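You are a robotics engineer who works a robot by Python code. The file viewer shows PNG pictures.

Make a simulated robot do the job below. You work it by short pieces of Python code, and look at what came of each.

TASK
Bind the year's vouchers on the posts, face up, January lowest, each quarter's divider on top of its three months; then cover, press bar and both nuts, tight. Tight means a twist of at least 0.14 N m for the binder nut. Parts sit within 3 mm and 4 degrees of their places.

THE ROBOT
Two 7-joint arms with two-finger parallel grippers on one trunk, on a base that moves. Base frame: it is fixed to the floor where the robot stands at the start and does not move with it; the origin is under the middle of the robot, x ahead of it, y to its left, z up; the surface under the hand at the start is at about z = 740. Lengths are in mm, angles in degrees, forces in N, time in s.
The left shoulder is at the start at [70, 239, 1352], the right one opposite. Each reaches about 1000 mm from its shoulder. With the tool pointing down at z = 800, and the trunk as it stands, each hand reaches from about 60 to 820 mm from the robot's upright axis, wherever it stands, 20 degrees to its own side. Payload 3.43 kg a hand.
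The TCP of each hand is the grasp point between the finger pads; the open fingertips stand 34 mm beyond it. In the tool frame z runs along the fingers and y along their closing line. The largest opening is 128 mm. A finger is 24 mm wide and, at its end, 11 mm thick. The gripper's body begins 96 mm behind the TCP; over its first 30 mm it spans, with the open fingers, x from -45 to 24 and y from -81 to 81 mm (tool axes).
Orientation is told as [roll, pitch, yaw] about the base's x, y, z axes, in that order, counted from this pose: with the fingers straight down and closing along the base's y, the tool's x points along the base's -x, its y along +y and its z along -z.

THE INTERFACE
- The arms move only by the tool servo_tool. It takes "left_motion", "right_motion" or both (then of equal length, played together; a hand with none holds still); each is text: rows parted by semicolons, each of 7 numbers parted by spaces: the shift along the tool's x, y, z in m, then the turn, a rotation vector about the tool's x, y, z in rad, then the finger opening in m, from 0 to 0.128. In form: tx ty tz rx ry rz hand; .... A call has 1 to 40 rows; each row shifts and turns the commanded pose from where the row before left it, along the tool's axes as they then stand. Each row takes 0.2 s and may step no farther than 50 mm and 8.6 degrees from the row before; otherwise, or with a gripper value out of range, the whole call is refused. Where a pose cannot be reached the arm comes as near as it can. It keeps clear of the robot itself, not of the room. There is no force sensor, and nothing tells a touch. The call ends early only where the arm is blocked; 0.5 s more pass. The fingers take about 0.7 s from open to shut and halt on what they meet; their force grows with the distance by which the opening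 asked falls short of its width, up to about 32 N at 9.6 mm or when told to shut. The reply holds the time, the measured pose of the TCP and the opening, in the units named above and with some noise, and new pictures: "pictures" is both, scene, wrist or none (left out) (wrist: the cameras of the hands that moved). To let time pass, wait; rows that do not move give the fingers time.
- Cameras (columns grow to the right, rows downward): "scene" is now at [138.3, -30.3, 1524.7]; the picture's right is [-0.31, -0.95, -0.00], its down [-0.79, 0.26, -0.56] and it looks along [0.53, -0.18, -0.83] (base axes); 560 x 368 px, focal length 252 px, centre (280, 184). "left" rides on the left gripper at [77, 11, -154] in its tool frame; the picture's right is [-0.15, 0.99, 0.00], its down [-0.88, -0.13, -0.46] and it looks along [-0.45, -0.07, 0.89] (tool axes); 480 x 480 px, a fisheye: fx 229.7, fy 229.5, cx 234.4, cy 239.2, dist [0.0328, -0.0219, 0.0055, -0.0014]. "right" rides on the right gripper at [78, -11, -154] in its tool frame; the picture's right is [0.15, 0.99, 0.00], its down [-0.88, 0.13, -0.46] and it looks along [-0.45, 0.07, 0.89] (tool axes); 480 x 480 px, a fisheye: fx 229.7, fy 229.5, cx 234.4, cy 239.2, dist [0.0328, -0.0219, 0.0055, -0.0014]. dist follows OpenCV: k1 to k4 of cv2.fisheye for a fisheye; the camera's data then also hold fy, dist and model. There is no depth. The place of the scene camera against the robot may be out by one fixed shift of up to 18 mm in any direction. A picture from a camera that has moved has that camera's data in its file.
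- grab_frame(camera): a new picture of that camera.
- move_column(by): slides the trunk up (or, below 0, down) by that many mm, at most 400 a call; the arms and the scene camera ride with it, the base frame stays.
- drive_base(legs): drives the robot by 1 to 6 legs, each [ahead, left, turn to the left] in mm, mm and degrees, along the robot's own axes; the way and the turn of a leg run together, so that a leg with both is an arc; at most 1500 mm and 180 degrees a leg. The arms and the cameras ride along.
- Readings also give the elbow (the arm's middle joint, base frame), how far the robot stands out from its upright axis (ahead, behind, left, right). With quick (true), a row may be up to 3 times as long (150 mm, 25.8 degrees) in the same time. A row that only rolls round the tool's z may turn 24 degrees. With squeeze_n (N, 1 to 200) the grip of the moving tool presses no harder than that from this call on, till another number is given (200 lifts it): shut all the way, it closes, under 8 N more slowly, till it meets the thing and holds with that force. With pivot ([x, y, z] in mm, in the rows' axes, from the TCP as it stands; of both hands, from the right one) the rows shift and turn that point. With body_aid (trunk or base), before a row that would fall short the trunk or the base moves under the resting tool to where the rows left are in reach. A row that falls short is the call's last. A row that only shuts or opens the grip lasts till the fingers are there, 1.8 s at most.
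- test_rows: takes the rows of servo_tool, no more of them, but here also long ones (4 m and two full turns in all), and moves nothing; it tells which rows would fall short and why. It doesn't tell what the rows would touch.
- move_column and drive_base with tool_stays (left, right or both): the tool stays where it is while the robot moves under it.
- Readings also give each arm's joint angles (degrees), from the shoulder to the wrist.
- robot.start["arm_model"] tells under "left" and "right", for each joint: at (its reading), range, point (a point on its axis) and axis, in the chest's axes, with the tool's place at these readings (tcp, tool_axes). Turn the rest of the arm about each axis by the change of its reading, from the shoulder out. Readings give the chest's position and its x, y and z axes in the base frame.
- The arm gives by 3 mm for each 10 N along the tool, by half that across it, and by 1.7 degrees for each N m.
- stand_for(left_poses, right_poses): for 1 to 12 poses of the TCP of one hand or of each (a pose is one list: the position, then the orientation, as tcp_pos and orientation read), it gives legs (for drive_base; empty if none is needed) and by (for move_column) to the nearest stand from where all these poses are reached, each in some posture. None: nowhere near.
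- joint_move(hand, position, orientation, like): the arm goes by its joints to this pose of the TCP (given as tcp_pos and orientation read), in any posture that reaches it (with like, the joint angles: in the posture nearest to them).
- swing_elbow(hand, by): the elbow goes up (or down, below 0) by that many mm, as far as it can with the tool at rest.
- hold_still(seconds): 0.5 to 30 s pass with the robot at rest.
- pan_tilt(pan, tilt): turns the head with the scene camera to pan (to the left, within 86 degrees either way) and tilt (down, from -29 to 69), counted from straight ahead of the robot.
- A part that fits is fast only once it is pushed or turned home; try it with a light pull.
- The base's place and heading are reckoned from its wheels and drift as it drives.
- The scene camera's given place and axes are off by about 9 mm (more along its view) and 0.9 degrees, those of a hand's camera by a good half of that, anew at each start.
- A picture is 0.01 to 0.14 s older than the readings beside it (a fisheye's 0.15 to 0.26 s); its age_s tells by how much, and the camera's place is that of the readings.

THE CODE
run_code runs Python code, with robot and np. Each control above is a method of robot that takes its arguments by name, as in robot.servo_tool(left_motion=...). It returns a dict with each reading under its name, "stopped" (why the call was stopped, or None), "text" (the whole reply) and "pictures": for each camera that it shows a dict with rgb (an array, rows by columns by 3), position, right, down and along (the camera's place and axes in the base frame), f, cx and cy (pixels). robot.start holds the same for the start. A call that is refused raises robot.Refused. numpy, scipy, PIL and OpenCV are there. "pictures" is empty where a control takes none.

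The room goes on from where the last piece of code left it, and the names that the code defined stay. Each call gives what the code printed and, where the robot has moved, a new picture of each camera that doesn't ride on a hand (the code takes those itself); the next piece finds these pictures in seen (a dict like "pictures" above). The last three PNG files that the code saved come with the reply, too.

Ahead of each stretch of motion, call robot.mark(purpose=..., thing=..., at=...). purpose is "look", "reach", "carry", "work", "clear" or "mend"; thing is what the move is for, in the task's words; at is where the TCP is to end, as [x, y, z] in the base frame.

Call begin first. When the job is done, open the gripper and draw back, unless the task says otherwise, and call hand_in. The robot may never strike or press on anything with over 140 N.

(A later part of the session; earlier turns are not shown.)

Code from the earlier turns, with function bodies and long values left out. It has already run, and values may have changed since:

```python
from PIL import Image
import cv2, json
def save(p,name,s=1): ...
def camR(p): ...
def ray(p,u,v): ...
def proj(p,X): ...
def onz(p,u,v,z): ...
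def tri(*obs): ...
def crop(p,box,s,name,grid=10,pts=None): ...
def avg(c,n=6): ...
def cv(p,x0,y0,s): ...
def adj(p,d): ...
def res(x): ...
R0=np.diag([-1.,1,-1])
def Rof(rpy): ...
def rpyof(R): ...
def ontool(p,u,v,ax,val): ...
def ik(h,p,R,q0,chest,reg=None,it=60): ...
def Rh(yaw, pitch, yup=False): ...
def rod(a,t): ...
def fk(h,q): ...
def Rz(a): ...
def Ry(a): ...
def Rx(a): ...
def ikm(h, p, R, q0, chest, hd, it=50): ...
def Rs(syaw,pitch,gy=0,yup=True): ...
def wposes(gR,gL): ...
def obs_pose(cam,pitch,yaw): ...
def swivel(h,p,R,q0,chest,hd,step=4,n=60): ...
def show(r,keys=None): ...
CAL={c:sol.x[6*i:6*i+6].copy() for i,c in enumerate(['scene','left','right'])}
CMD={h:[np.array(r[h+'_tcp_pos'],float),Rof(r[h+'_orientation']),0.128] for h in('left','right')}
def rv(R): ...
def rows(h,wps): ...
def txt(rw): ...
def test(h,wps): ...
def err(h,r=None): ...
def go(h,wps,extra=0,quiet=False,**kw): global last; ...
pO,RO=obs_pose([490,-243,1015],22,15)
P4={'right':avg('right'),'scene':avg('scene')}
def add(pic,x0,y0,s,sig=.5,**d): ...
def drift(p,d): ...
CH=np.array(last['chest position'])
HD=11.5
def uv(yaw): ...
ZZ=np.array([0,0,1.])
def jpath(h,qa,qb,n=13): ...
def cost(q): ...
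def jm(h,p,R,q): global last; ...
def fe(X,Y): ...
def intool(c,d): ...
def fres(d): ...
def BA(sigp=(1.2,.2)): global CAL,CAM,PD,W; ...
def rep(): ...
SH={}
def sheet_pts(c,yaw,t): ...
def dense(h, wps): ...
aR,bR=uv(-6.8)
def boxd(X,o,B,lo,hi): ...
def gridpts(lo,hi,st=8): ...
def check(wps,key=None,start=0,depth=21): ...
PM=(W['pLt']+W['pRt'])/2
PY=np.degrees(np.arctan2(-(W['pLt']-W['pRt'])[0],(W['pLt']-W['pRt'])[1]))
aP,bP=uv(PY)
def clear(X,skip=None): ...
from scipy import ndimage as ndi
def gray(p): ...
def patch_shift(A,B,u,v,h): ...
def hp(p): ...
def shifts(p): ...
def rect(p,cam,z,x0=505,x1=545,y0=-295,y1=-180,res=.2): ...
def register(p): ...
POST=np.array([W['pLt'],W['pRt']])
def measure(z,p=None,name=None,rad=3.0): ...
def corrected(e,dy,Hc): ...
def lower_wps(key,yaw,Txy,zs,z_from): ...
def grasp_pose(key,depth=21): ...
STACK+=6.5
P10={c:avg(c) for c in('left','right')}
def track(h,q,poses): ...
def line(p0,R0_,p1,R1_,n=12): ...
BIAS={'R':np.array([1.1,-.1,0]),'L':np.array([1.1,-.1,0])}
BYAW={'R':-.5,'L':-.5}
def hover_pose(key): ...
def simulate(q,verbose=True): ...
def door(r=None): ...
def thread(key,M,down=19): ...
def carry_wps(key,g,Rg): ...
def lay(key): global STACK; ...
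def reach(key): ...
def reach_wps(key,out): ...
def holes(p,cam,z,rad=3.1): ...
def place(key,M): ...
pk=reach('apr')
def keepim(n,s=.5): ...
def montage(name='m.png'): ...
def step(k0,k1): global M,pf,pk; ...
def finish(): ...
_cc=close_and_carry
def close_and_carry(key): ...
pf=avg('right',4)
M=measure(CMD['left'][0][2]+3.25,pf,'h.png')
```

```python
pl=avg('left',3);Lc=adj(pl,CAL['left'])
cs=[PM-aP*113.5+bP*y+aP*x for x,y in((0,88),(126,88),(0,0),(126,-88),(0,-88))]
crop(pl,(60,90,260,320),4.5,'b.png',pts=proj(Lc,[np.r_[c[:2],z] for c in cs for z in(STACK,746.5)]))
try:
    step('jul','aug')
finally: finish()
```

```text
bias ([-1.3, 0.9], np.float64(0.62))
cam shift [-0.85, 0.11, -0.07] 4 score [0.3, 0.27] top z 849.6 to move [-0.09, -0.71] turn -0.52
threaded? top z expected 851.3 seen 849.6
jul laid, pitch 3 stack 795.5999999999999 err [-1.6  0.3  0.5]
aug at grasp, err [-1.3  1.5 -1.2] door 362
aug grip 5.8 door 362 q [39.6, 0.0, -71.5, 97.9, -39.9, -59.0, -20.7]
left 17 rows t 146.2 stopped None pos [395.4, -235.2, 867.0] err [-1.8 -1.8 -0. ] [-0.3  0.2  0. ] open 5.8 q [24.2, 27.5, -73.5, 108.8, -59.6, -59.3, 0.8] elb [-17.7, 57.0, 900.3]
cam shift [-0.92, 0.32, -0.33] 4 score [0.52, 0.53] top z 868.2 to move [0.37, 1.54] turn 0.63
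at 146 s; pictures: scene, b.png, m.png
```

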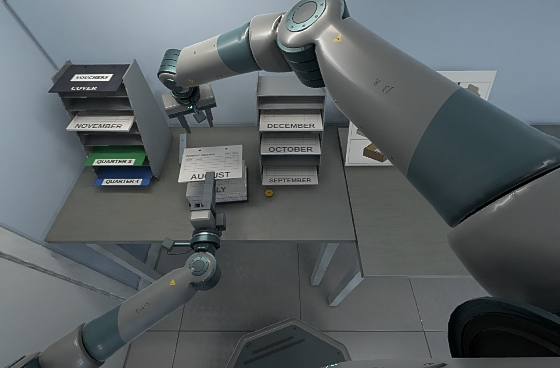

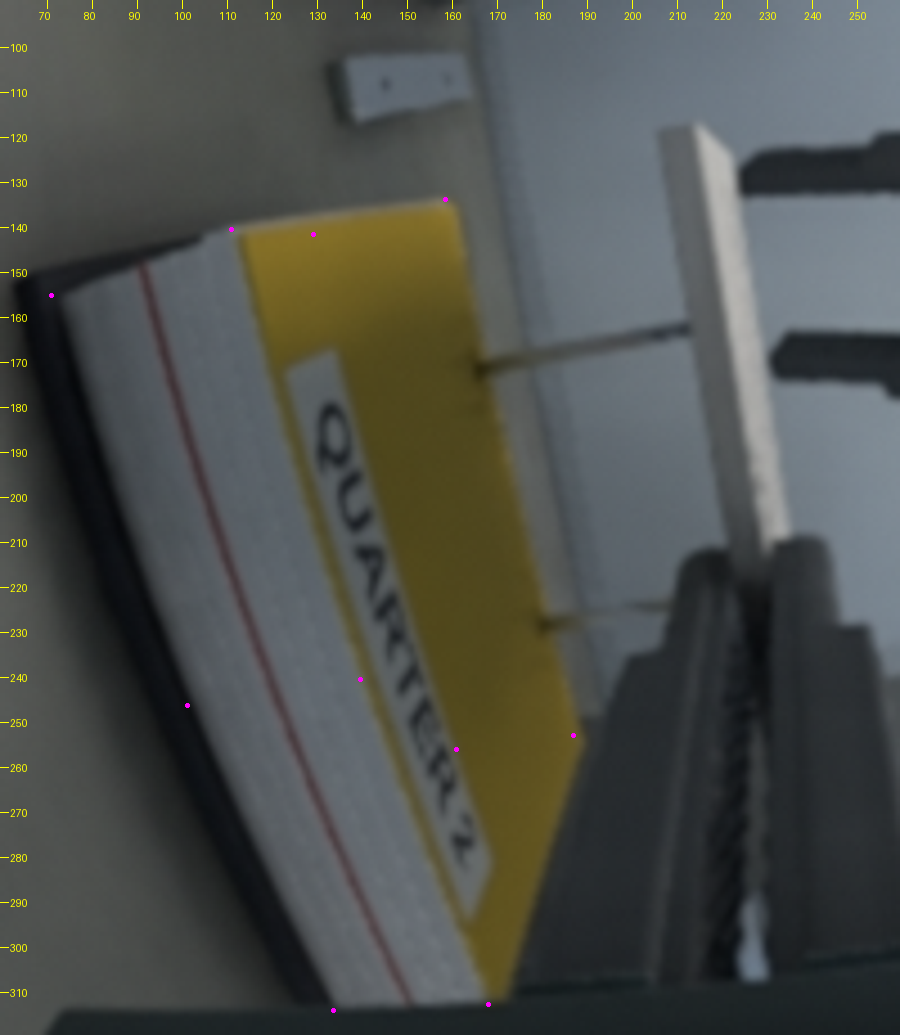

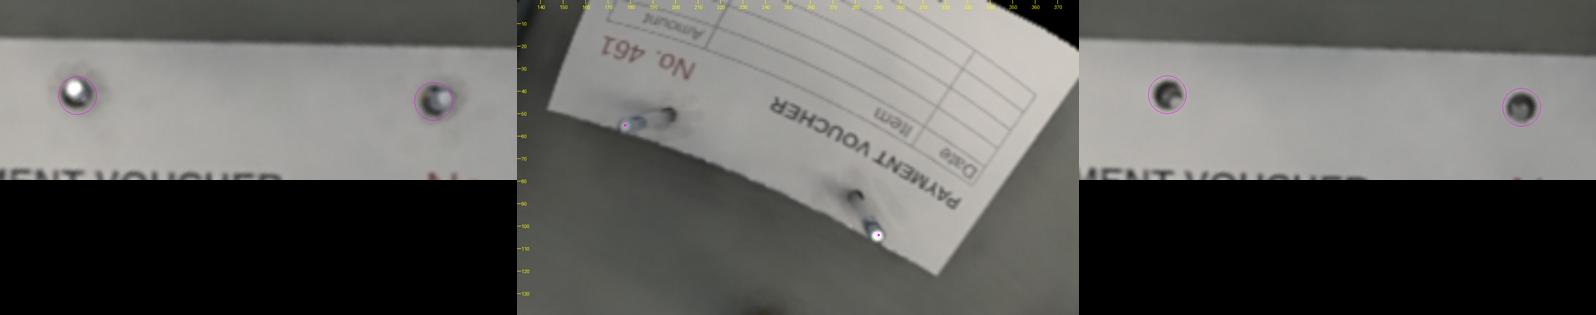

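```python
STACK+=1.5
def corrected(e,dy,Hc):
    p,R,_=CMD['left'];c=Hc.mean(0);B=Rz(.7*dy);q=B@(p-c)+c+[e[0],e[1],0];return q,B@R
def grasp_pose(key,depth=21):
    s=SH[key];th={0:18,1:5}.get(s['lev'],0);a,b=uv(s['yaw']);R=Rs(s['yaw'],th)
    o=s['t']+10+depth*np.sin(np.radians(th))*.8
    T=s['c']+a*depth+ZZ*(1.0-depth*np.tan(np.radians(th))/2)
    return T-34*R[:,2],R,o,a
_carry1=carry_wps
def carry_wps(key,g,Rg):
    wp=_carry1(key,g,Rg);s=SH[key]
    if s['lev']==0:
        T=s['c']+uv(s['yaw'])[0]*21
        def ps(back,up,th):R=Rs(s['yaw'],th);return T-aR*back+ZZ*up-34*R[:,2],R
        wp=[(*ps(22,21,10),0,12),(*ps(135,26,7),0,32,20)]+wp[3:]
    return wp
keep=list(CMD['left'])
for k in('sep','q4'):
    g_,R_,o_,_=grasp_pose(k);CMD['left']=[g_,R_,0];check(carry_wps(k,g_,R_),k,start=2)
CMD['left']=keep
try:
    step('aug','sep')
finally: finish()
```

```text
14 rows; closest: [(('sheet', 'wallR0+1'), (np.float64(3.4), 3)), (('sheet', 'wallR0-1'), (np.float64(3.6), 4)), (('sheet', 'pLt'), (np.float64(7.0), 14)), (('sheet', 'pRt'), (np.float64(7.0), 14)), (('sheet', 'wallR-1+1'), (np.float64(7.9), 3)), (('sheet', 'wallR-1-1'), (np.float64(8.0), 3)), (('sheet', 'wallR1+1'), (np.float64(13.2), 3))]
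16 rows; closest: [(('sheet', 'wallL0+1'), (np.float64(0.1), 4)), (('sheet', 'wallL0-1'), (np.float64(6.9), 3)), (('sheet', 'pLt'), (np.float64(7.0), 16)), (('sheet', 'pRt'), (np.float64(7.0), 16)), (('sheet', 'wallL-1+1'), (np.float64(7.2), 3)), (('sheet', 'wallL-1-1'), (np.float64(10.0), 3)), (('hand', 'table'), (np.float64(12.1), 3))]
bias ([0.6, 1.4], np.float64(0.14))
cam shift [-1.06, 0.41, -0.28] 4 score [0.29, 0.23] top z 851.9 to move [-0.69, 0.68] turn -0.16
threaded? top z expected 851.3 seen 851.9
aug laid, pitch 0 stack 803.5999999999999 err [-1.  -1.3 -1. ]
sep at grasp, err [-1.6 -1.1 -0.4] door 394
sep grip 11.4 door 391 q [24.4, 0.0, -76.2, 87.3, -45.3, -60.7, -13.4]
left 17 rows t 157.7 stopped None pos [396.6, -233.9, 868.3] err [-0.6 -0.5  1.2] [-0.1  0.1  0. ] open 5.6 q [24.5, 27.6, -73.8, 109.0, -59.4, -59.6, 0.7] elb [-15.7, 59.6, 902.3]
cam shift [-1.06, 0.39, -0.21] 4 score [0.59, 0.57] top z 869.0 to move [-0.19, -0.19] turn 0.19
at 158 s; pictures: scene, m.png
```

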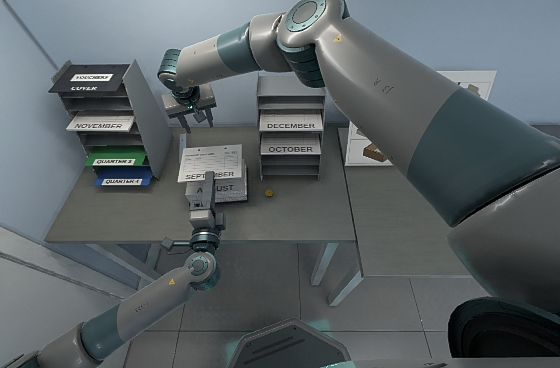

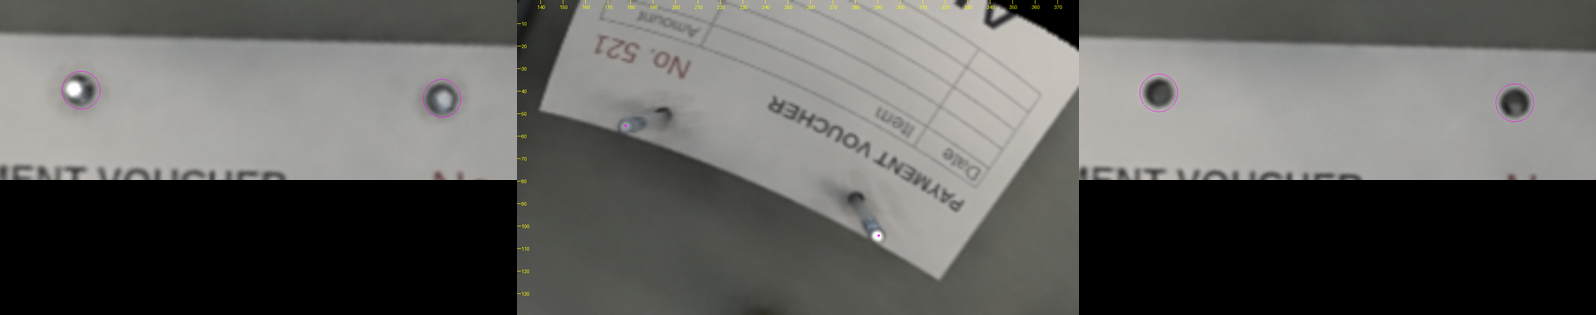

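```python
try:
    step('sep','q3');step('q3','oct');step('oct','nov')
finally: finish()
```

```text
bias ([0.1, 0.3], np.float64(-0.16))
cam shift [-1.05, 0.55, -0.31] 4 score [0.36, 0.26] top z 850.1 to move [0.74, 1.05] turn 0.36
threaded? top z expected 851.3 seen 850.1
sep laid, pitch 0 stack 810.0999999999999 err [-1.9 -0.3 -0. ]
q3 at grasp, err [-0.6 -0.   1. ] door 81
q3 grip 1.2 door 83 q [37.6, 46.8, -71.3, 79.5, -88.4, -30.7, 60.5]
left 17 rows t 168.3 stopped None pos [395.4, -234.6, 865.4] err [-1.  -0.8  0.7] [-0.1 -0.3 -0.3] open 1.2 q [24.8, 27.6, -74.6, 108.3, -60.4, -59.9, 2.3] elb [-20.2, 59.8, 902.3]
cam shift [-1.14, 0.44, -0.08] 4 score [0.53, 0.55] top z 863.5 to move [-0.2, 1.56] turn 0.47
bias ([-0.7, 1.2], np.float64(0.23))
cam shift [-0.97, 0.31, -0.31] 4 score [0.52, 0.56] top z 852.7 to move [-0.11, 0.15] turn 0.06
threaded? top z expected 850.6 seen 852.7
q3 laid, pitch 0 stack 811.8999999999999 err [-0.3 -1.6 -0.6]
oct at grasp, err [ 0.8 -1.3 -0.7] door 392
oct grip 5.7 door 392 q [29.3, -1.3, -77.1, 85.8, -59.9, -59.2, -4.1]
left 15 rows t 179.2 stopped None pos [396.1, -235.4, 867.5] err [-1.1 -2.   0.5] [-0.2  0.1  0.1] open 5.7 q [25.6, 27.7, -75.2, 108.9, -59.0, -60.7, 1.4] elb [-15.0, 59.1, 904.8]
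cam shift [-1.08, 0.4, -0.23] 4 score [0.55, 0.6] top z 869.5 to move [1.98, 0.2] turn 0.21
bias ([2.3, 0.7], np.float64(-0.15))
cam shift [-1.06, 0.39, -0.22] 4 score [0.38, 0.29] top z 851.3 to move [0.7, 0.17] turn 0.28
threaded? top z expected 851.3 seen 851.3
oct laid, pitch 0 stack 818.3999999999999 err [-2.1 -1.2 -0.5]
nov at grasp, err [-1.8 -0.9 -0.9] door 70
nov grip 5.9 door 70 q [43.1, 48.1, -64.2, 85.3, -72.5, -19.4, 45.0]
left 18 rows t 192.7 stopped None pos [397.5, -234.3, 867.6] err [ 1.1 -0.5  0.6] [-0.3 -0.1 -0.1] open 5.9 q [25.8, 27.6, -75.6, 108.6, -59.5, -61.0, 1.9] elb [-12.7, 58.2, 906.0]
cam shift [-0.86, 0.27, -0.28] 4 score [0.57, 0.6] top z 869.3 to move [-2.26, 1.15] turn 0.34
at 193 s; pictures: scene, m.png
```

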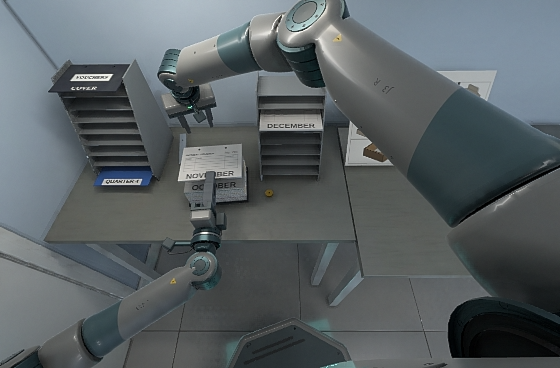

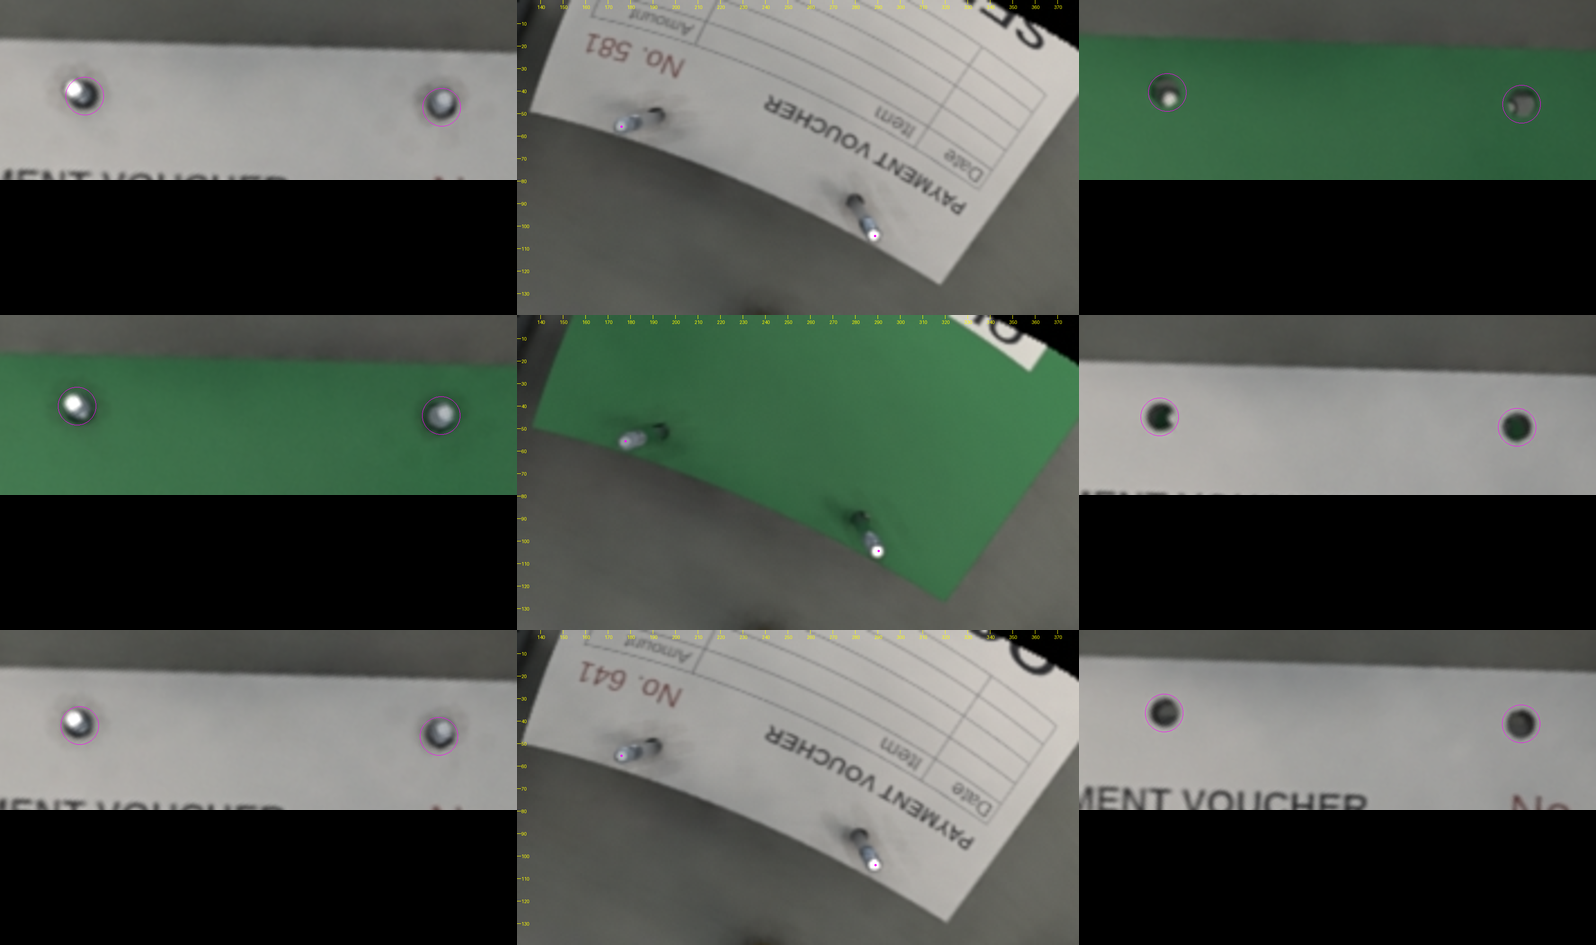

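```python
def stack_height(p):
    cam,_=register(p);out=[]
    # side edges of the top sheet along a line 30 mm in front of the posts
    z=STACK;ys=np.arange(-110,110,.2);X=PM-aP*0+np.outer(ys,bP);X[:,2]=z;pr=0
    for dx in(-8,-4,0,4):
        q=proj(cam,X+aP*dx).astype(np.float32);pr=pr+cv2.remap(p['rgb'].astype(np.float32),q[None,:,0],q[None,:,1],cv2.INTER_CUBIC)[0]
    gmag=np.linalg.norm(np.gradient(ndi.gaussian_filter1d(pr,3,axis=0),axis=0),axis=1)
    e=[ys[m][gmag[m].argmax()] for m in(ys<-78,ys>78)];return np.round(e,1),round(e[1]-e[0],1),round(cam['position'][2]-(cam['position'][2]-z)*176.3/(e[1]-e[0]),1)
print(stack_height(pk));S_=STACK;STACK=753;print(stack_height(P10['right']));STACK=S_
_clear2=clear
def clear(X,skip=None):
    d=_clear2(X,skip);d['stack']=boxd(X,np.r_[PM[:2],0],Rz(PY),np.array([-114,-89,740]),np.array([13,89,STACK]));return d
_carry2=carry_wps
def carry_wps(key,g,Rg):
    wp=_carry2(key,g,Rg)
    if key=='q4':
        wp[1]=(wp[1][0]-bR*3,)+wp[1][1:]
        wp.insert(2,([340,-20,858],Rs(-3,1),0,42,30))
    if key=='cov':
        wp[2]=(wp[2][0]-aR*8-ZZ*6,)+wp[2][1:]
        wp.insert(3,([365,-40,930],Rs(-4,0),0,44,30))
    return wp
keep=list(CMD['left']);S_=STACK;STACK=833
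for k in('dec','q4','cov'):
    g_,R_,o_,_=grasp_pose(k);CMD['left']=[g_,R_,0];check(carry_wps(k,g_,R_),k,start=2)
CMD['left']=keep;STACK=S_
try:
    step('nov','dec');print(stack_height(pk));step('dec','q4');print(stack_height(pk))
finally: finish()
```

```text
(array([-87.4,  87.4]), np.float64(174.8), np.float64(816.7))
(array([-89. ,  87.8]), np.float64(176.8), np.float64(753.7))
13 rows; closest: [(('sheet', 'wallR5-1'), (np.float64(3.4), 3)), (('sheet', 'wallR5+1'), (np.float64(3.6), 3)), (('sheet', 'pLt'), (np.float64(7.0), 13)), (('sheet', 'pRt'), (np.float64(7.0), 13)), (('sheet', 'wallR4+1'), (np.float64(9.9), 4)), (('sheet', 'wallR4-1'), (np.float64(10.1), 3)), (('sheet', 'wallR6+1'), (np.float64(17.3), 3))]
16 rows; closest: [(('sheet', 'wallL0+1'), (np.float64(0.3), 3)), (('sheet', 'wallL0-1'), (np.float64(5.7), 4)), (('sheet', 'pLt'), (np.float64(7.0), 16)), (('sheet', 'pRt'), (np.float64(7.0), 16)), (('sheet', 'wallL-1+1'), (np.float64(7.4), 3)), (('sheet', 'wallL-1-1'), (np.float64(10.0), 3)), (('hand', 'table'), (np.float64(12.1), 3))]
16 rows; closest: [(('sheet', 'wallL8+1'), (np.float64(1.3), 3)), (('sheet', 'wallL8-1'), (np.float64(5.5), 3)), (('sheet', 'pLt'), (np.float64(7.0), 16)), (('sheet', 'pRt'), (np.float64(7.0), 16)), (('sheet', 'wallL7+1'), (np.float64(10.0), 3)), (('sheet', 'wallL7-1'), (np.float64(11.1), 4)), (('hand', 'stack'), (np.float64(18.0), 16))]
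bias ([-2.8, 1.0], np.float64(0.14))
cam shift [-1.02, 0.28, -0.32] 4 score [0.34, 0.32] top z 851.1 to move [0.97, -0.85] turn -0.1
threaded? top z expected 851.3 seen 851.1
nov laid, pitch 0 stack 824.8999999999999 err [-1.4 -1.8 -0. ]
dec at grasp, err [-0.3 -0.2 -0.1] door 386
dec grip 5.7 door 389 q [34.6, -2.1, -74.9, 90.8, -50.7, -61.1, -12.3]
left 16 rows t 203.9 stopped None pos [396.9, -233.6, 867.1] err [-0.3 -0.2  0.1] [-0.2  0.2 -0.1] open 5.7 q [25.8, 27.8, -75.5, 108.7, -59.0, -60.8, 1.8] elb [-14.0, 61.9, 903.7]
cam shift [-1.02, 0.41, -0.29] 4 score [0.56, 0.61] top z 868.3 to move [1.28, -0.65] turn -0.05
(array([-87.4,  87.6]), np.float64(175.0), np.float64(823.5))
bias ([1.6, 0.2], np.float64(-0.33))
cam shift [-1.14, 0.59, -0.24] 4 score [0.34, 0.18] top z 850.8 to move [0.18, 1.24] turn -0.01
threaded? top z expected 851.3 seen 850.8
dec laid, pitch 0 stack 831.3999999999999 err [-0.  -1.8  0.7]
q4 at grasp, err [-0.5 -0.6 -0.9] door 69
q4 grip 5.7 door 71 q [36.9, 49.1, -71.0, 83.5, -57.5, -19.1, 31.9]
left 19 rows t 215.5 stopped None pos [395.2, -234.8, 864.6] err [-1.2 -1.  -0.1] [-0.2 -0.2 -0.2] open 1.0 q [19.3, 25.8, -66.9, 108.3, -61.3, -54.2, -2.0] elb [-42.2, 42.6, 885.3]
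cam shift [-1.11, 0.48, -0.02] 3 score [0.4, 0.39] top z 862.2 to move [0.1, -0.38] turn -0.07
(array([-88.2,  86.4]), np.float64(174.6), np.float64(829.6))
at 216 s; pictures: scene, m.png
```

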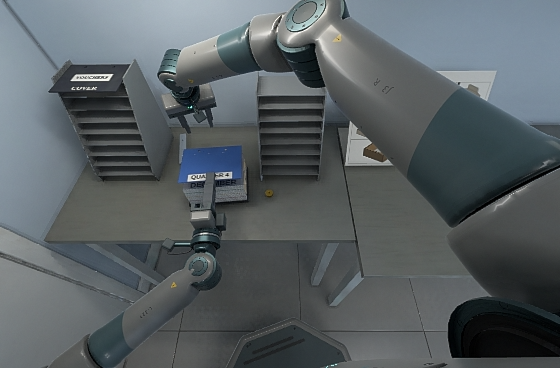

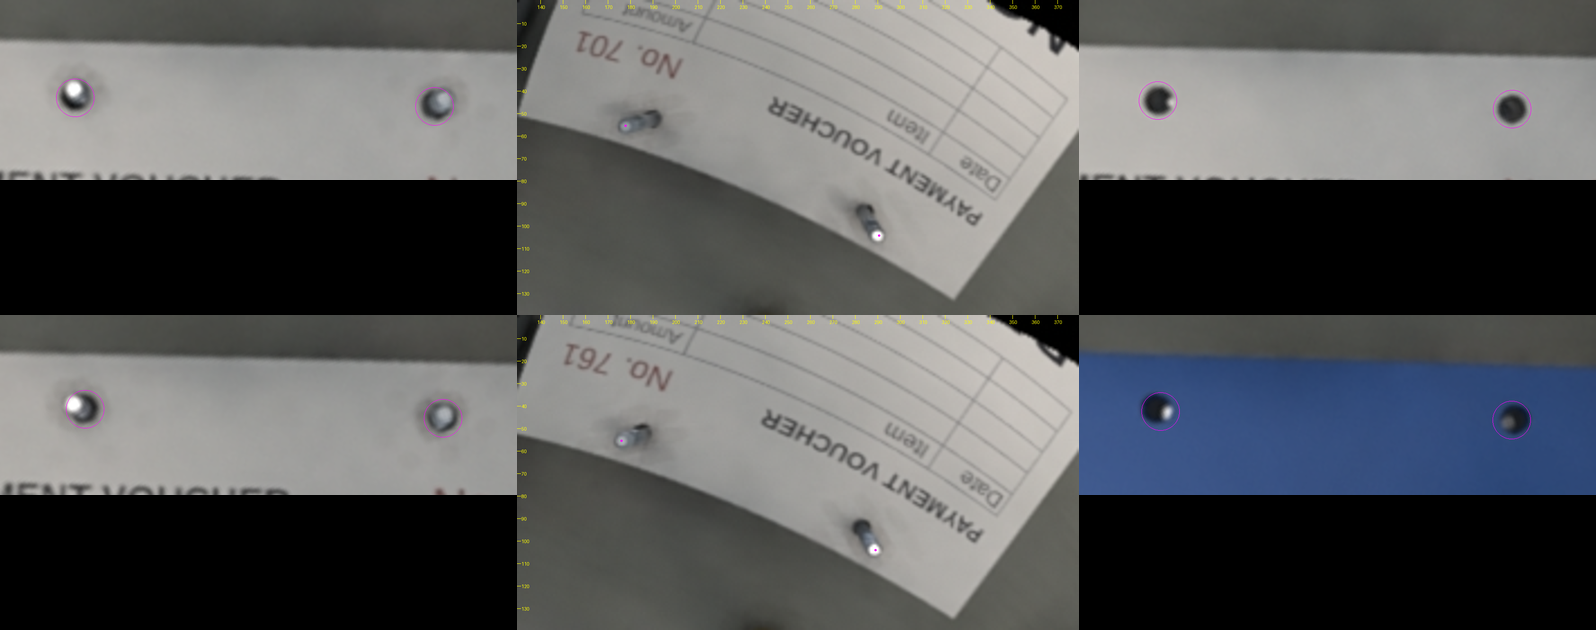

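```python
SH['cov']['c']=SH['cov']['c']-aR*1.5
try:
    step('q4','cov');print(stack_height(pk))
finally: montage()
im,xs,ys=rect(pf,register(pf)[0],CMD['left'][0][2]+1.75)
Image.fromarray(np.clip(im.astype(float)*2.5,0,255).astype(np.uint8)).resize((im.shape[1]*2,im.shape[0]*2)).save('a.png')
```

```text
bias ([-0.4, 0.1], np.float64(-0.15))
cam shift [-1.25, 0.26, 0.17] 3 score [0.56, 0.57] top z 853.6 to move [-0.01, 0.18] turn 0.08
threaded? top z expected 850.6 seen 853.6
q4 laid, pitch 0 stack 833.1999999999998 err [-0.3 -2.6 -0.8]
cov at grasp, err [-1.4 -1.   0.9] door 57
cov grip 2.1 door 57 q [50.3, 47.9, -60.5, 90.4, -31.4, -17.6, 6.2]
left 19 rows t 228.9 stopped None pos [396.0, -234.4, 863.0] err [-0.4 -0.6 -2.5] [-0.2  0.2  0.2] open 2.1 q [18.3, 25.4, -65.6, 108.3, -61.2, -53.6, -2.8] elb [-50.4, 39.3, 882.6]
cam shift [-1.22, 0.22, 0.12] 3 score [0.42, 0.37] top z 866.2 to move [-3.45, -1.57] turn -0.39
(array([-88.2,  86.6]), np.float64(174.8), np.float64(831.7))
at 229 s; pictures: scene, h.png, m.png, a.png
```

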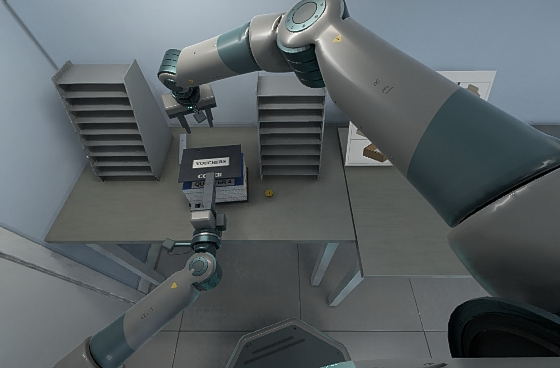

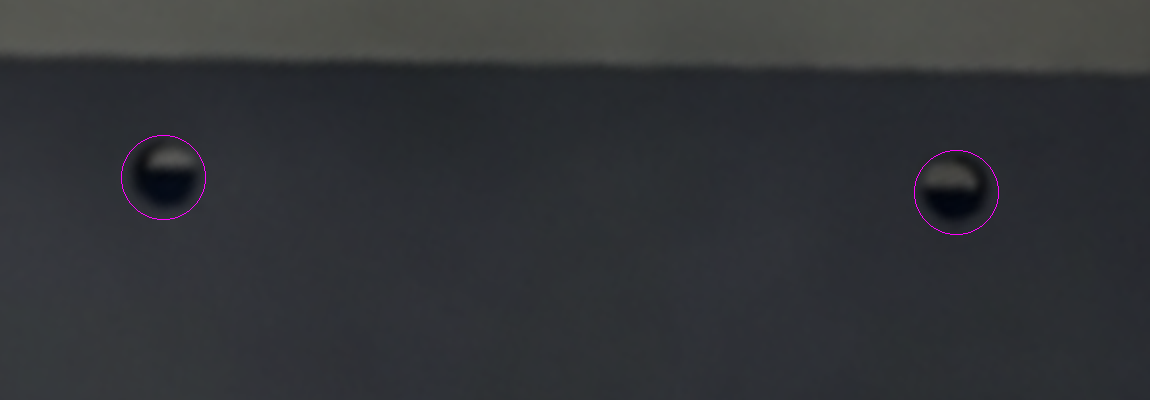

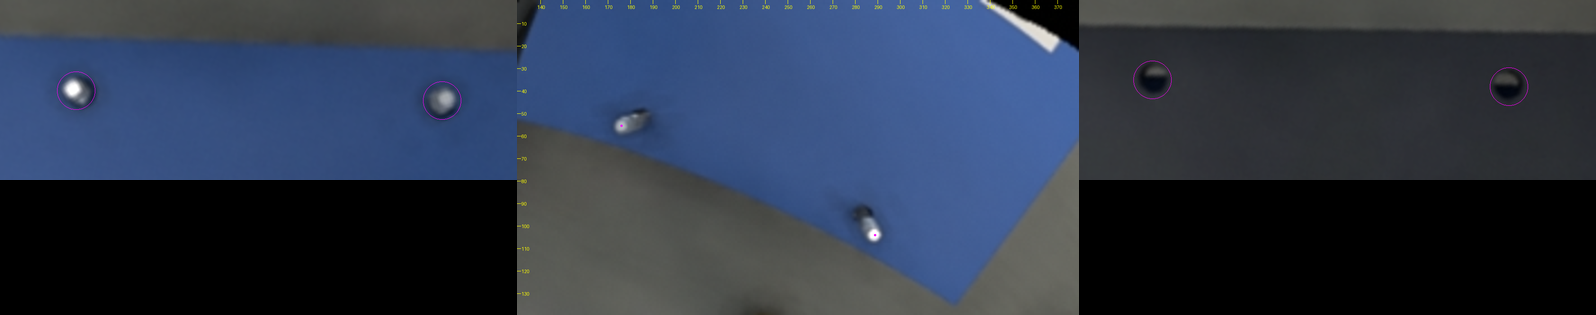

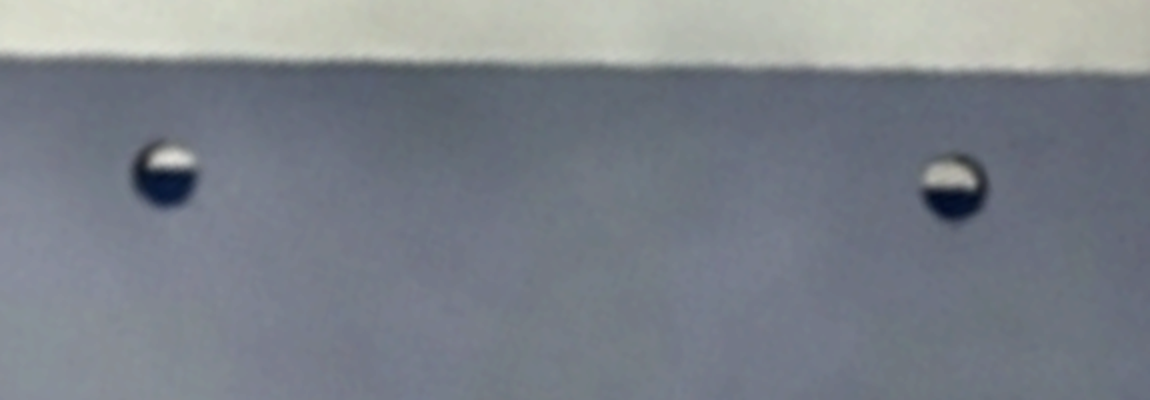

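```python
SH['cov']['t']=3.0
M=(M[0]+[-.4,0],M[1],M[2],M[3])
pt2,dz=thread('cov',M,down=15)
crop(pt2,(140,10,340,140),6,'a.png',pts=proj(register(pt2)[0],POST))
crop(P4['right'],(225,135,345,245),9,'b.png')
```

```text
bias ([-4.3, -0.5], np.float64(-0.38))
cam shift [-1.18, 0.26, 0.18] 3 score [0.33, 0.36] top z 855.6 to move [0.66, 0.02] turn -0.56
threaded? top z expected 852.0 seen 855.6
at 230 s; pictures: scene, t.png, a.png, b.png
```

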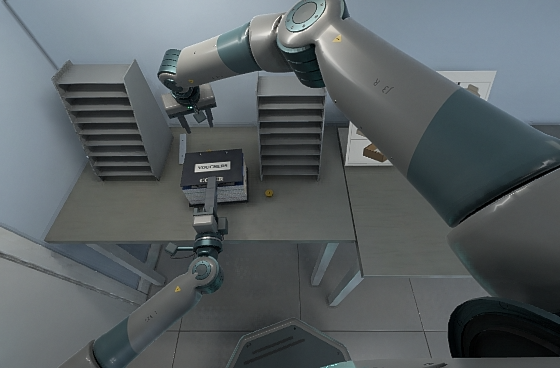

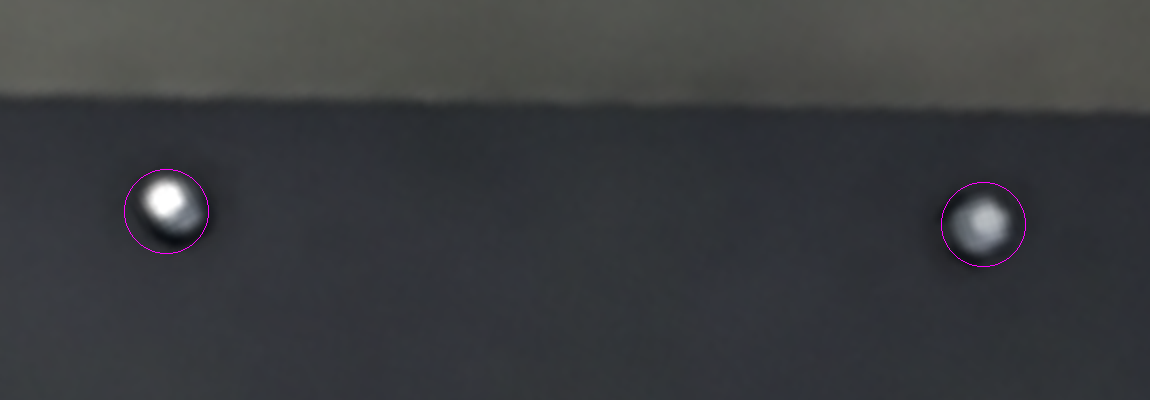

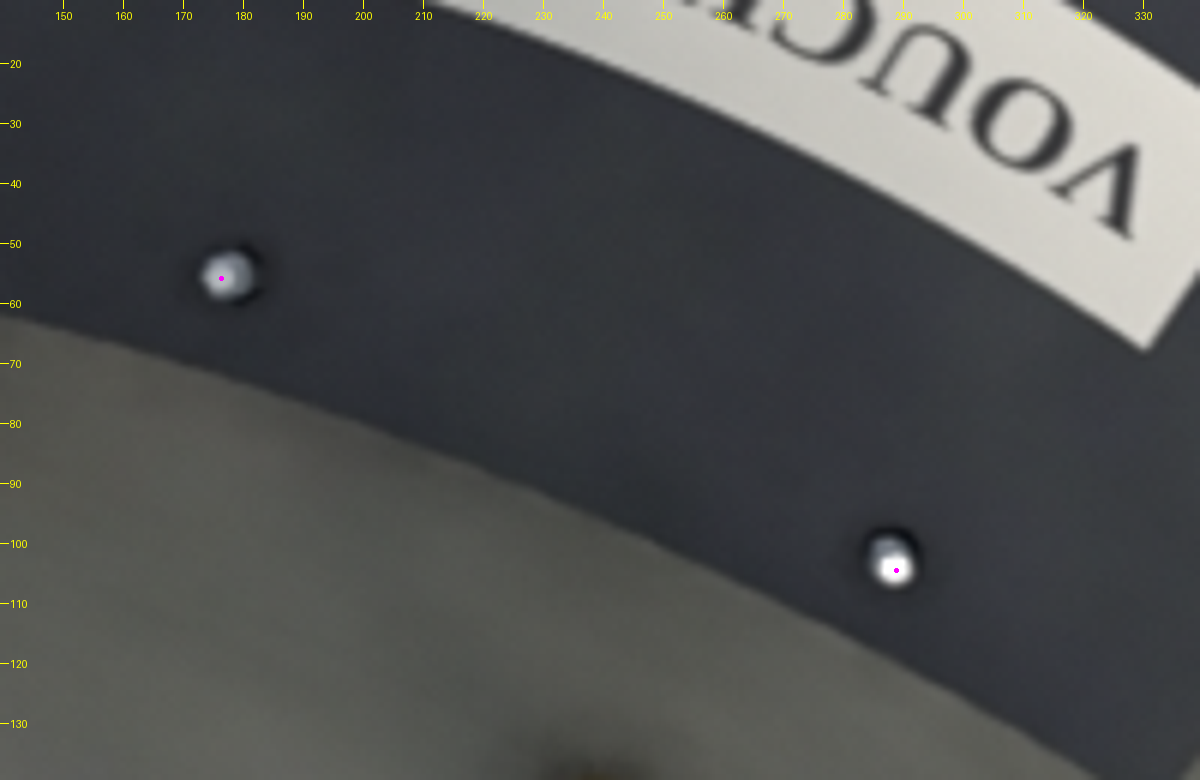

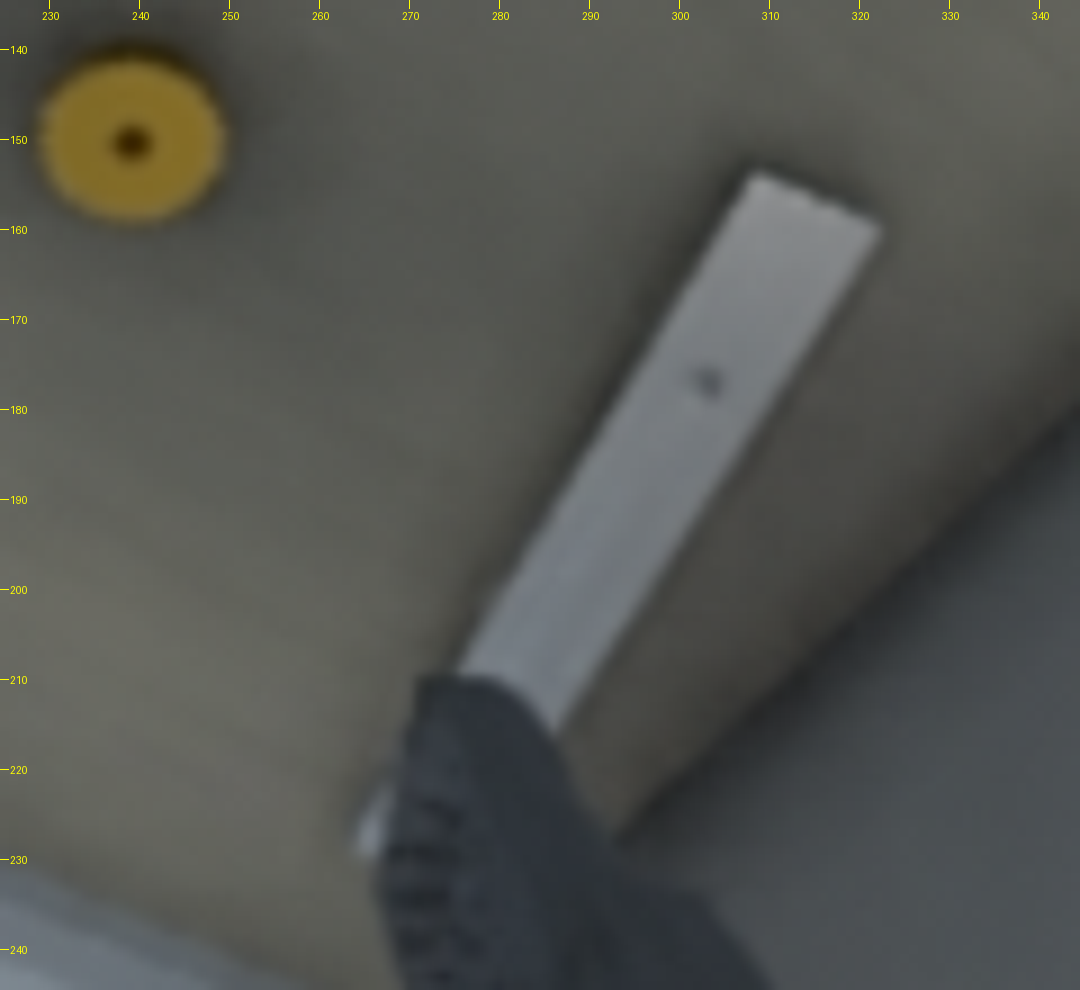

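```python
lay('cov')
last=robot.hold_still(seconds=.5)
P11={c:avg(c) for c in('left','right','scene')}
print(stack_height(P11['right']));show(last)
crop(P11['left'],(60,60,330,320),4.5,'b.png')
def Rv(yaw): return Rz(yaw)@R0
CH0,HD0=CH.copy(),HD
qR=np.array(last['right_joint angles']);qL=np.array(last['left_joint angles'])
for bx,by,hd in[(-70,-300,28),(-50,-290,22),(-30,-280,15)]:
    qr,ql=qR,qL
    for f in np.linspace(0,1,8)[1:]:
        CH=CH0+f*np.array([bx+172.6,by+390.2,0]);HD=HD0+f*(hd-HD0)
        qr,pr=track('right',qr,[(pO,RO)])[0];ql,pl_=track('left',ql,[CMD['left'][:2]])[0]
    print(bx,by,hd,'L',ql.round(),pl_[3].round(),'R',qr.round(),pr[3].round())
    seq=[(pO,RO),([662,-122,900],Rv(5)),([662,-122,777],Rv(5)),([662,-122,900],Rv(5)),([523,-237,880],Rv(88)),([622,-195,900],Rv(0)),([622,-195,777],Rv(0)),([524,-197,880],Rv(0)),([421,-395,777],Rv(0)),([522,-277,880],Rv(0))]
    for (p0_,R0_),(p1_,R1_) in zip(seq[:-1],seq[1:]):
        qr,pr=track('right',qr,line(p0_,R0_,p1_,R1_,8))[-1];print('    ',p1_,qr.round(),pr[3].round())
CH,HD=CH0,HD0
```

```text
cov laid, pitch 0 stack 836.1999999999998 err [-1.2 -1.4 -1. ]
(array([-88. ,  86.6]), np.float64(174.6), np.float64(834.5))
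stopped None; time 233.2; left_tcp_pos [355.3, -235.1, 850.1]; left_orientation [89.8, 0.1, -91.8]; left_opening 10.8; left_joint angles [14.3, 27.3, -66.9, 111.0, -65.7, -54.6, -1.2]; left_elbow [-80.3, 46.8, 879.9]; right_tcp_pos [611.9, -197.4, 902.8]; right_orientation [-0.4, -21.9, 15.3]; right_opening 60.6; right_joint angles [91.2, -1.8, -120.4, 54.3, -90.9, 53.2, -121.6]; right_elbow [354.0, -486.9, 1249.6]; robot x, y, heading [-172.6, -390.2, 11.5]; chest position [-169.6, -389.0, 1256.7]; head pan, tilt [-18.3, 55.8]; 
-70 -300 28 L [ 10.  14. -80. 109. -72. -52.  -9.] [-84.  43. 840.] R [ 104.   32. -134.  107. -116.   52.  -81.] [ 526. -489. 1327.]
     [662, -122, 900] [  95.   21. -124.   67.  -71.   63. -116.] [ 523. -395. 1279.]
     [662, -122, 777] [  83.   16. -125.   56.  -73.   56. -120.] [ 512. -367. 1191.]
     [662, -122, 900] [  95.   21. -124.   67.  -71.   63. -116.] [ 523. -395. 1279.]
     [523, -237, 880] [ 100.   37. -129.  109.  -92.   56. -170.] [ 528. -519. 1303.]
     [622, -195, 900] [  99.   31. -126.   87.  -79.   60. -102.] [ 530. -475. 1301.]
     [622, -195, 777] [  87.   27. -128.   77.  -83.   51. -103.] [ 529. -445. 1220.]
     [524, -197, 880] [ 101.   31. -130.  104.  -88.   55.  -82.] [ 529. -473. 1311.]
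     [421, -395, 777] [  93.   51. -144.  127. -125.   50.  -64.] [ 506. -625. 1246.]
     [522, -277, 880] [ 105.   39. -137.  112.  -92.   51.  -83.] [ 522. -540. 1328.]
-50 -290 22 L [  6.  16. -79. 112. -76. -57.  -9.] [-60.  60. 840.] R [ 103.   26. -132.  106. -115.   52.  -81.] [ 527. -490. 1326.]
     [662, -122, 900] [  94.   14. -122.   66.  -72.   64. -116.] [ 523. -397. 1275.]
     [662, -122, 777] [  83.   10. -124.   55.  -75.   58. -120.] [ 510. -370. 1186.]
     [662, -122, 900] [  94.   14. -122.   66.  -72.   64. -116.] [ 523. -397. 1275.]
     [523, -237, 880] [  99.   30. -127.  108.  -92.   57. -170.] [ 529. -520. 1301.]
     [622, -195, 900] [  98.   24. -124.   86.  -79.   60. -102.] [ 530. -477. 1298.]
     [622, -195, 777] [  87.   21. -127.   77.  -83.   52. -103.] [ 529. -449. 1215.]
     [524, -197, 880] [ 100.   24. -128.  104.  -88.   55.  -82.] [ 529. -475. 1308.]
     [421, -395, 777] [  92.   44. -142.  126. -125.   50.  -63.] [ 508. -627. 1243.]
     [522, -277, 880] [ 104.   32. -135.  112.  -92.   51.  -83.] [ 523. -540. 1329.]
-30 -280 15 L [  2.  18. -78. 115. -80. -62.  -8.] [-30.  76. 841.] R [ 102.   18. -130.  104. -114.   52.  -82.] [ 522. -491. 1324.]
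     [662, -122, 900] [  93.    6. -120.   64.  -73.   65. -117.] [ 517. -398. 1268.]
     [662, -122, 777] [  81.    2. -122.   52.  -75.   59. -122.] [ 502. -370. 1178.]
     [662, -122, 900] [  93.    6. -120.   64.  -73.   65. -117.] [ 517. -398. 1268.]
     [523, -237, 880] [  98.   23. -125.  106.  -91.   58. -171.] [ 525. -523. 1297.]
     [622, -195, 900] [  97.   17. -122.   84.  -79.   61. -103.] [ 526. -478. 1294.]
     [622, -195, 777] [  86.   13. -125.   75.  -84.   54. -104.] [ 523. -452. 1209.]
     [524, -197, 880] [  99.   17. -126.  102.  -88.   56.  -83.] [ 525. -478. 1304.]
     [421, -395, 777] [  91.   37. -141.  125. -124.   50.  -64.] [ 504. -630. 1242.]
     [522, -277, 880] [ 103.   25. -133.  110.  -91.   51.  -84.] [ 519. -541. 1327.]
at 233 s; pictures: scene, b.png
```

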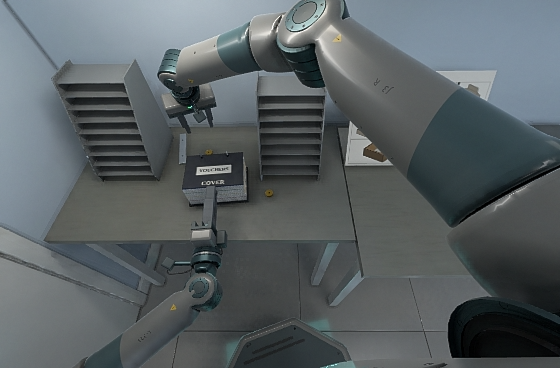

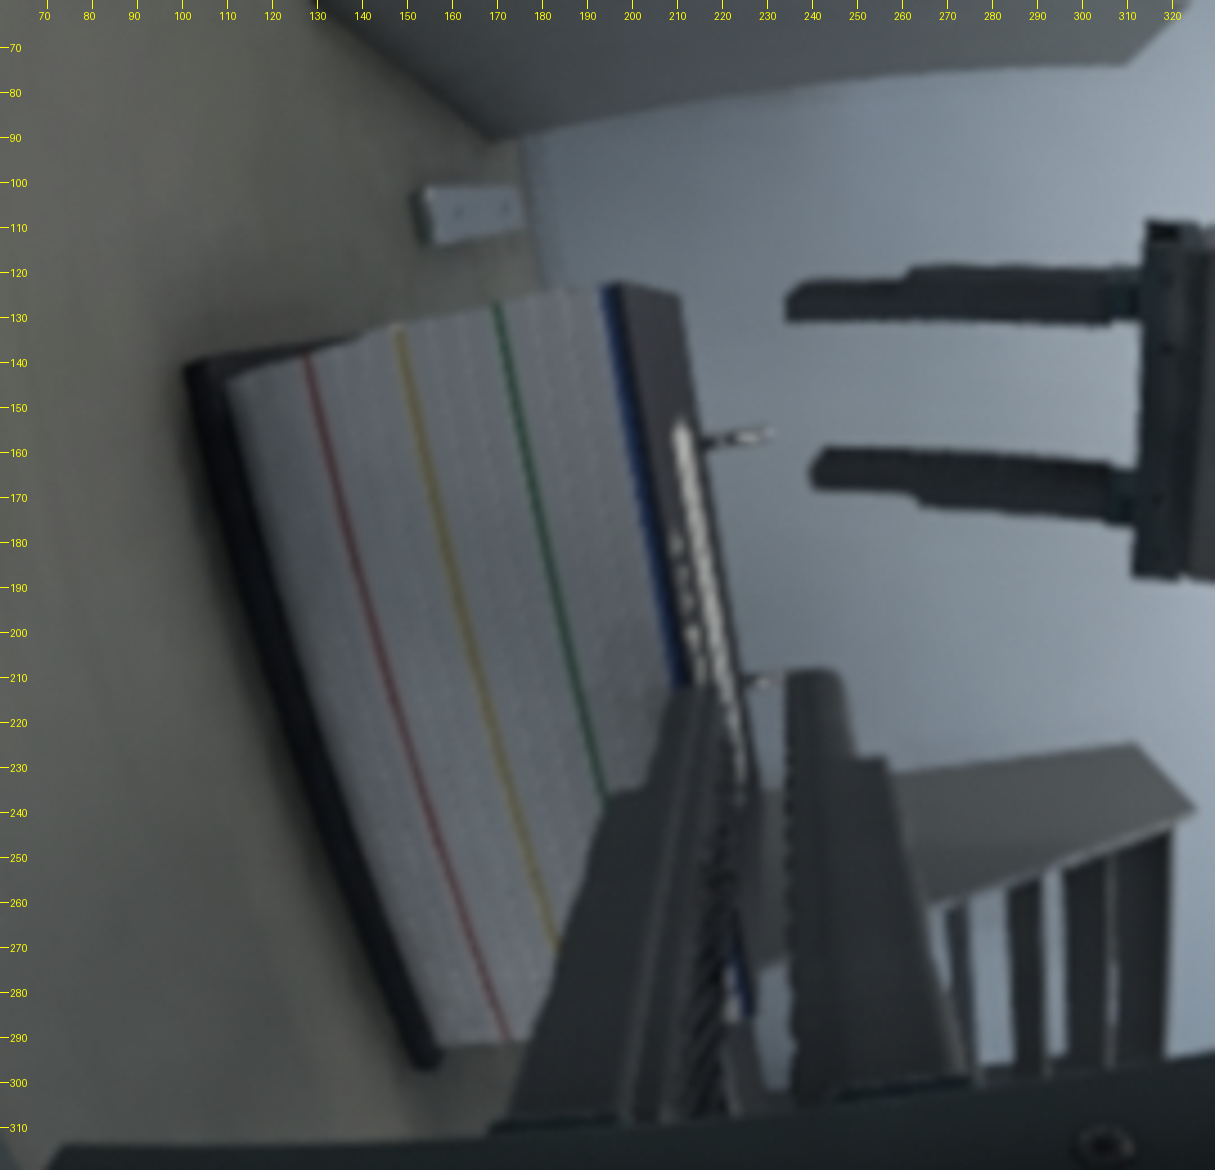

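```python
robot.mark(purpose='reach',thing='press bar',at=[662,-120,777])
r=robot.drive_base(legs=[[127,50,10.5]],tool_stays='both');last=r;show(r);print(r['text'][:300])
print(err('left'),err('right'))
last=robot.hold_still(seconds=.5)
P12={c:avg(c) for c in('left','right','scene')}
print(P11['right']['position'],P12['right']['position'],P11['left']['position'],P12['left']['position'])
save(P12['right'],'r.png',2);crop(P12['left'],(60,60,330,320),4.5,'b.png')
```

```text
stopped None; time 236.7; left_tcp_pos [355.2, -239.3, 851.6]; left_orientation [90.0, -0.1, -91.9]; left_opening 10.8; left_joint angles [7.9, 17.0, -78.1, 112.0, -74.3, -56.3, -8.0]; left_elbow [-68.8, 51.7, 842.8]; right_tcp_pos [609.8, -203.2, 903.1]; right_orientation [0.1, -22.1, 15.0]; right_opening 60.6; right_joint angles [102.6, 23.9, -131.0, 102.4, -112.9, 52.0, -83.5]; right_elbow [510.5, -498.7, 1322.0]; robot x, y, heading [-69.1, -308.8, 21.7]; chest position [-65.5, -308.3, 1258.0]; head pan, tilt [-18.3, 55.8]; 
time: 236.7
left_tcp_pos: [355.2, -239.3, 851.6]
left_orientation: [90.0, -0.1, -91.9]
left_opening: 10.8
left_joint angles: [7.9, 17.0, -78.1, 112.0, -74.3, -56.3, -8.0]
left_elbow: [-68.8, 51.7, 842.8]
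right_tcp_pos: [609.8, -203.2, 903.1]
right_orientation: [0.1, -22.1, 15.0]
right_opening: 60.6

(array([-1.4, -5.6,  0.4]), array([-0.1,  0. , -0.1])) (array([-2.9, -4.5,  1.7]), array([ 0.1, -0.1,  0. ]))
[ 488.  -240.7 1016.7] [ 487.7 -246.6 1016.6] [ 204.5 -153.1  863.5] [ 203.1 -157.3  864.3]
at 237 s; pictures: scene, r.png, b.png
```

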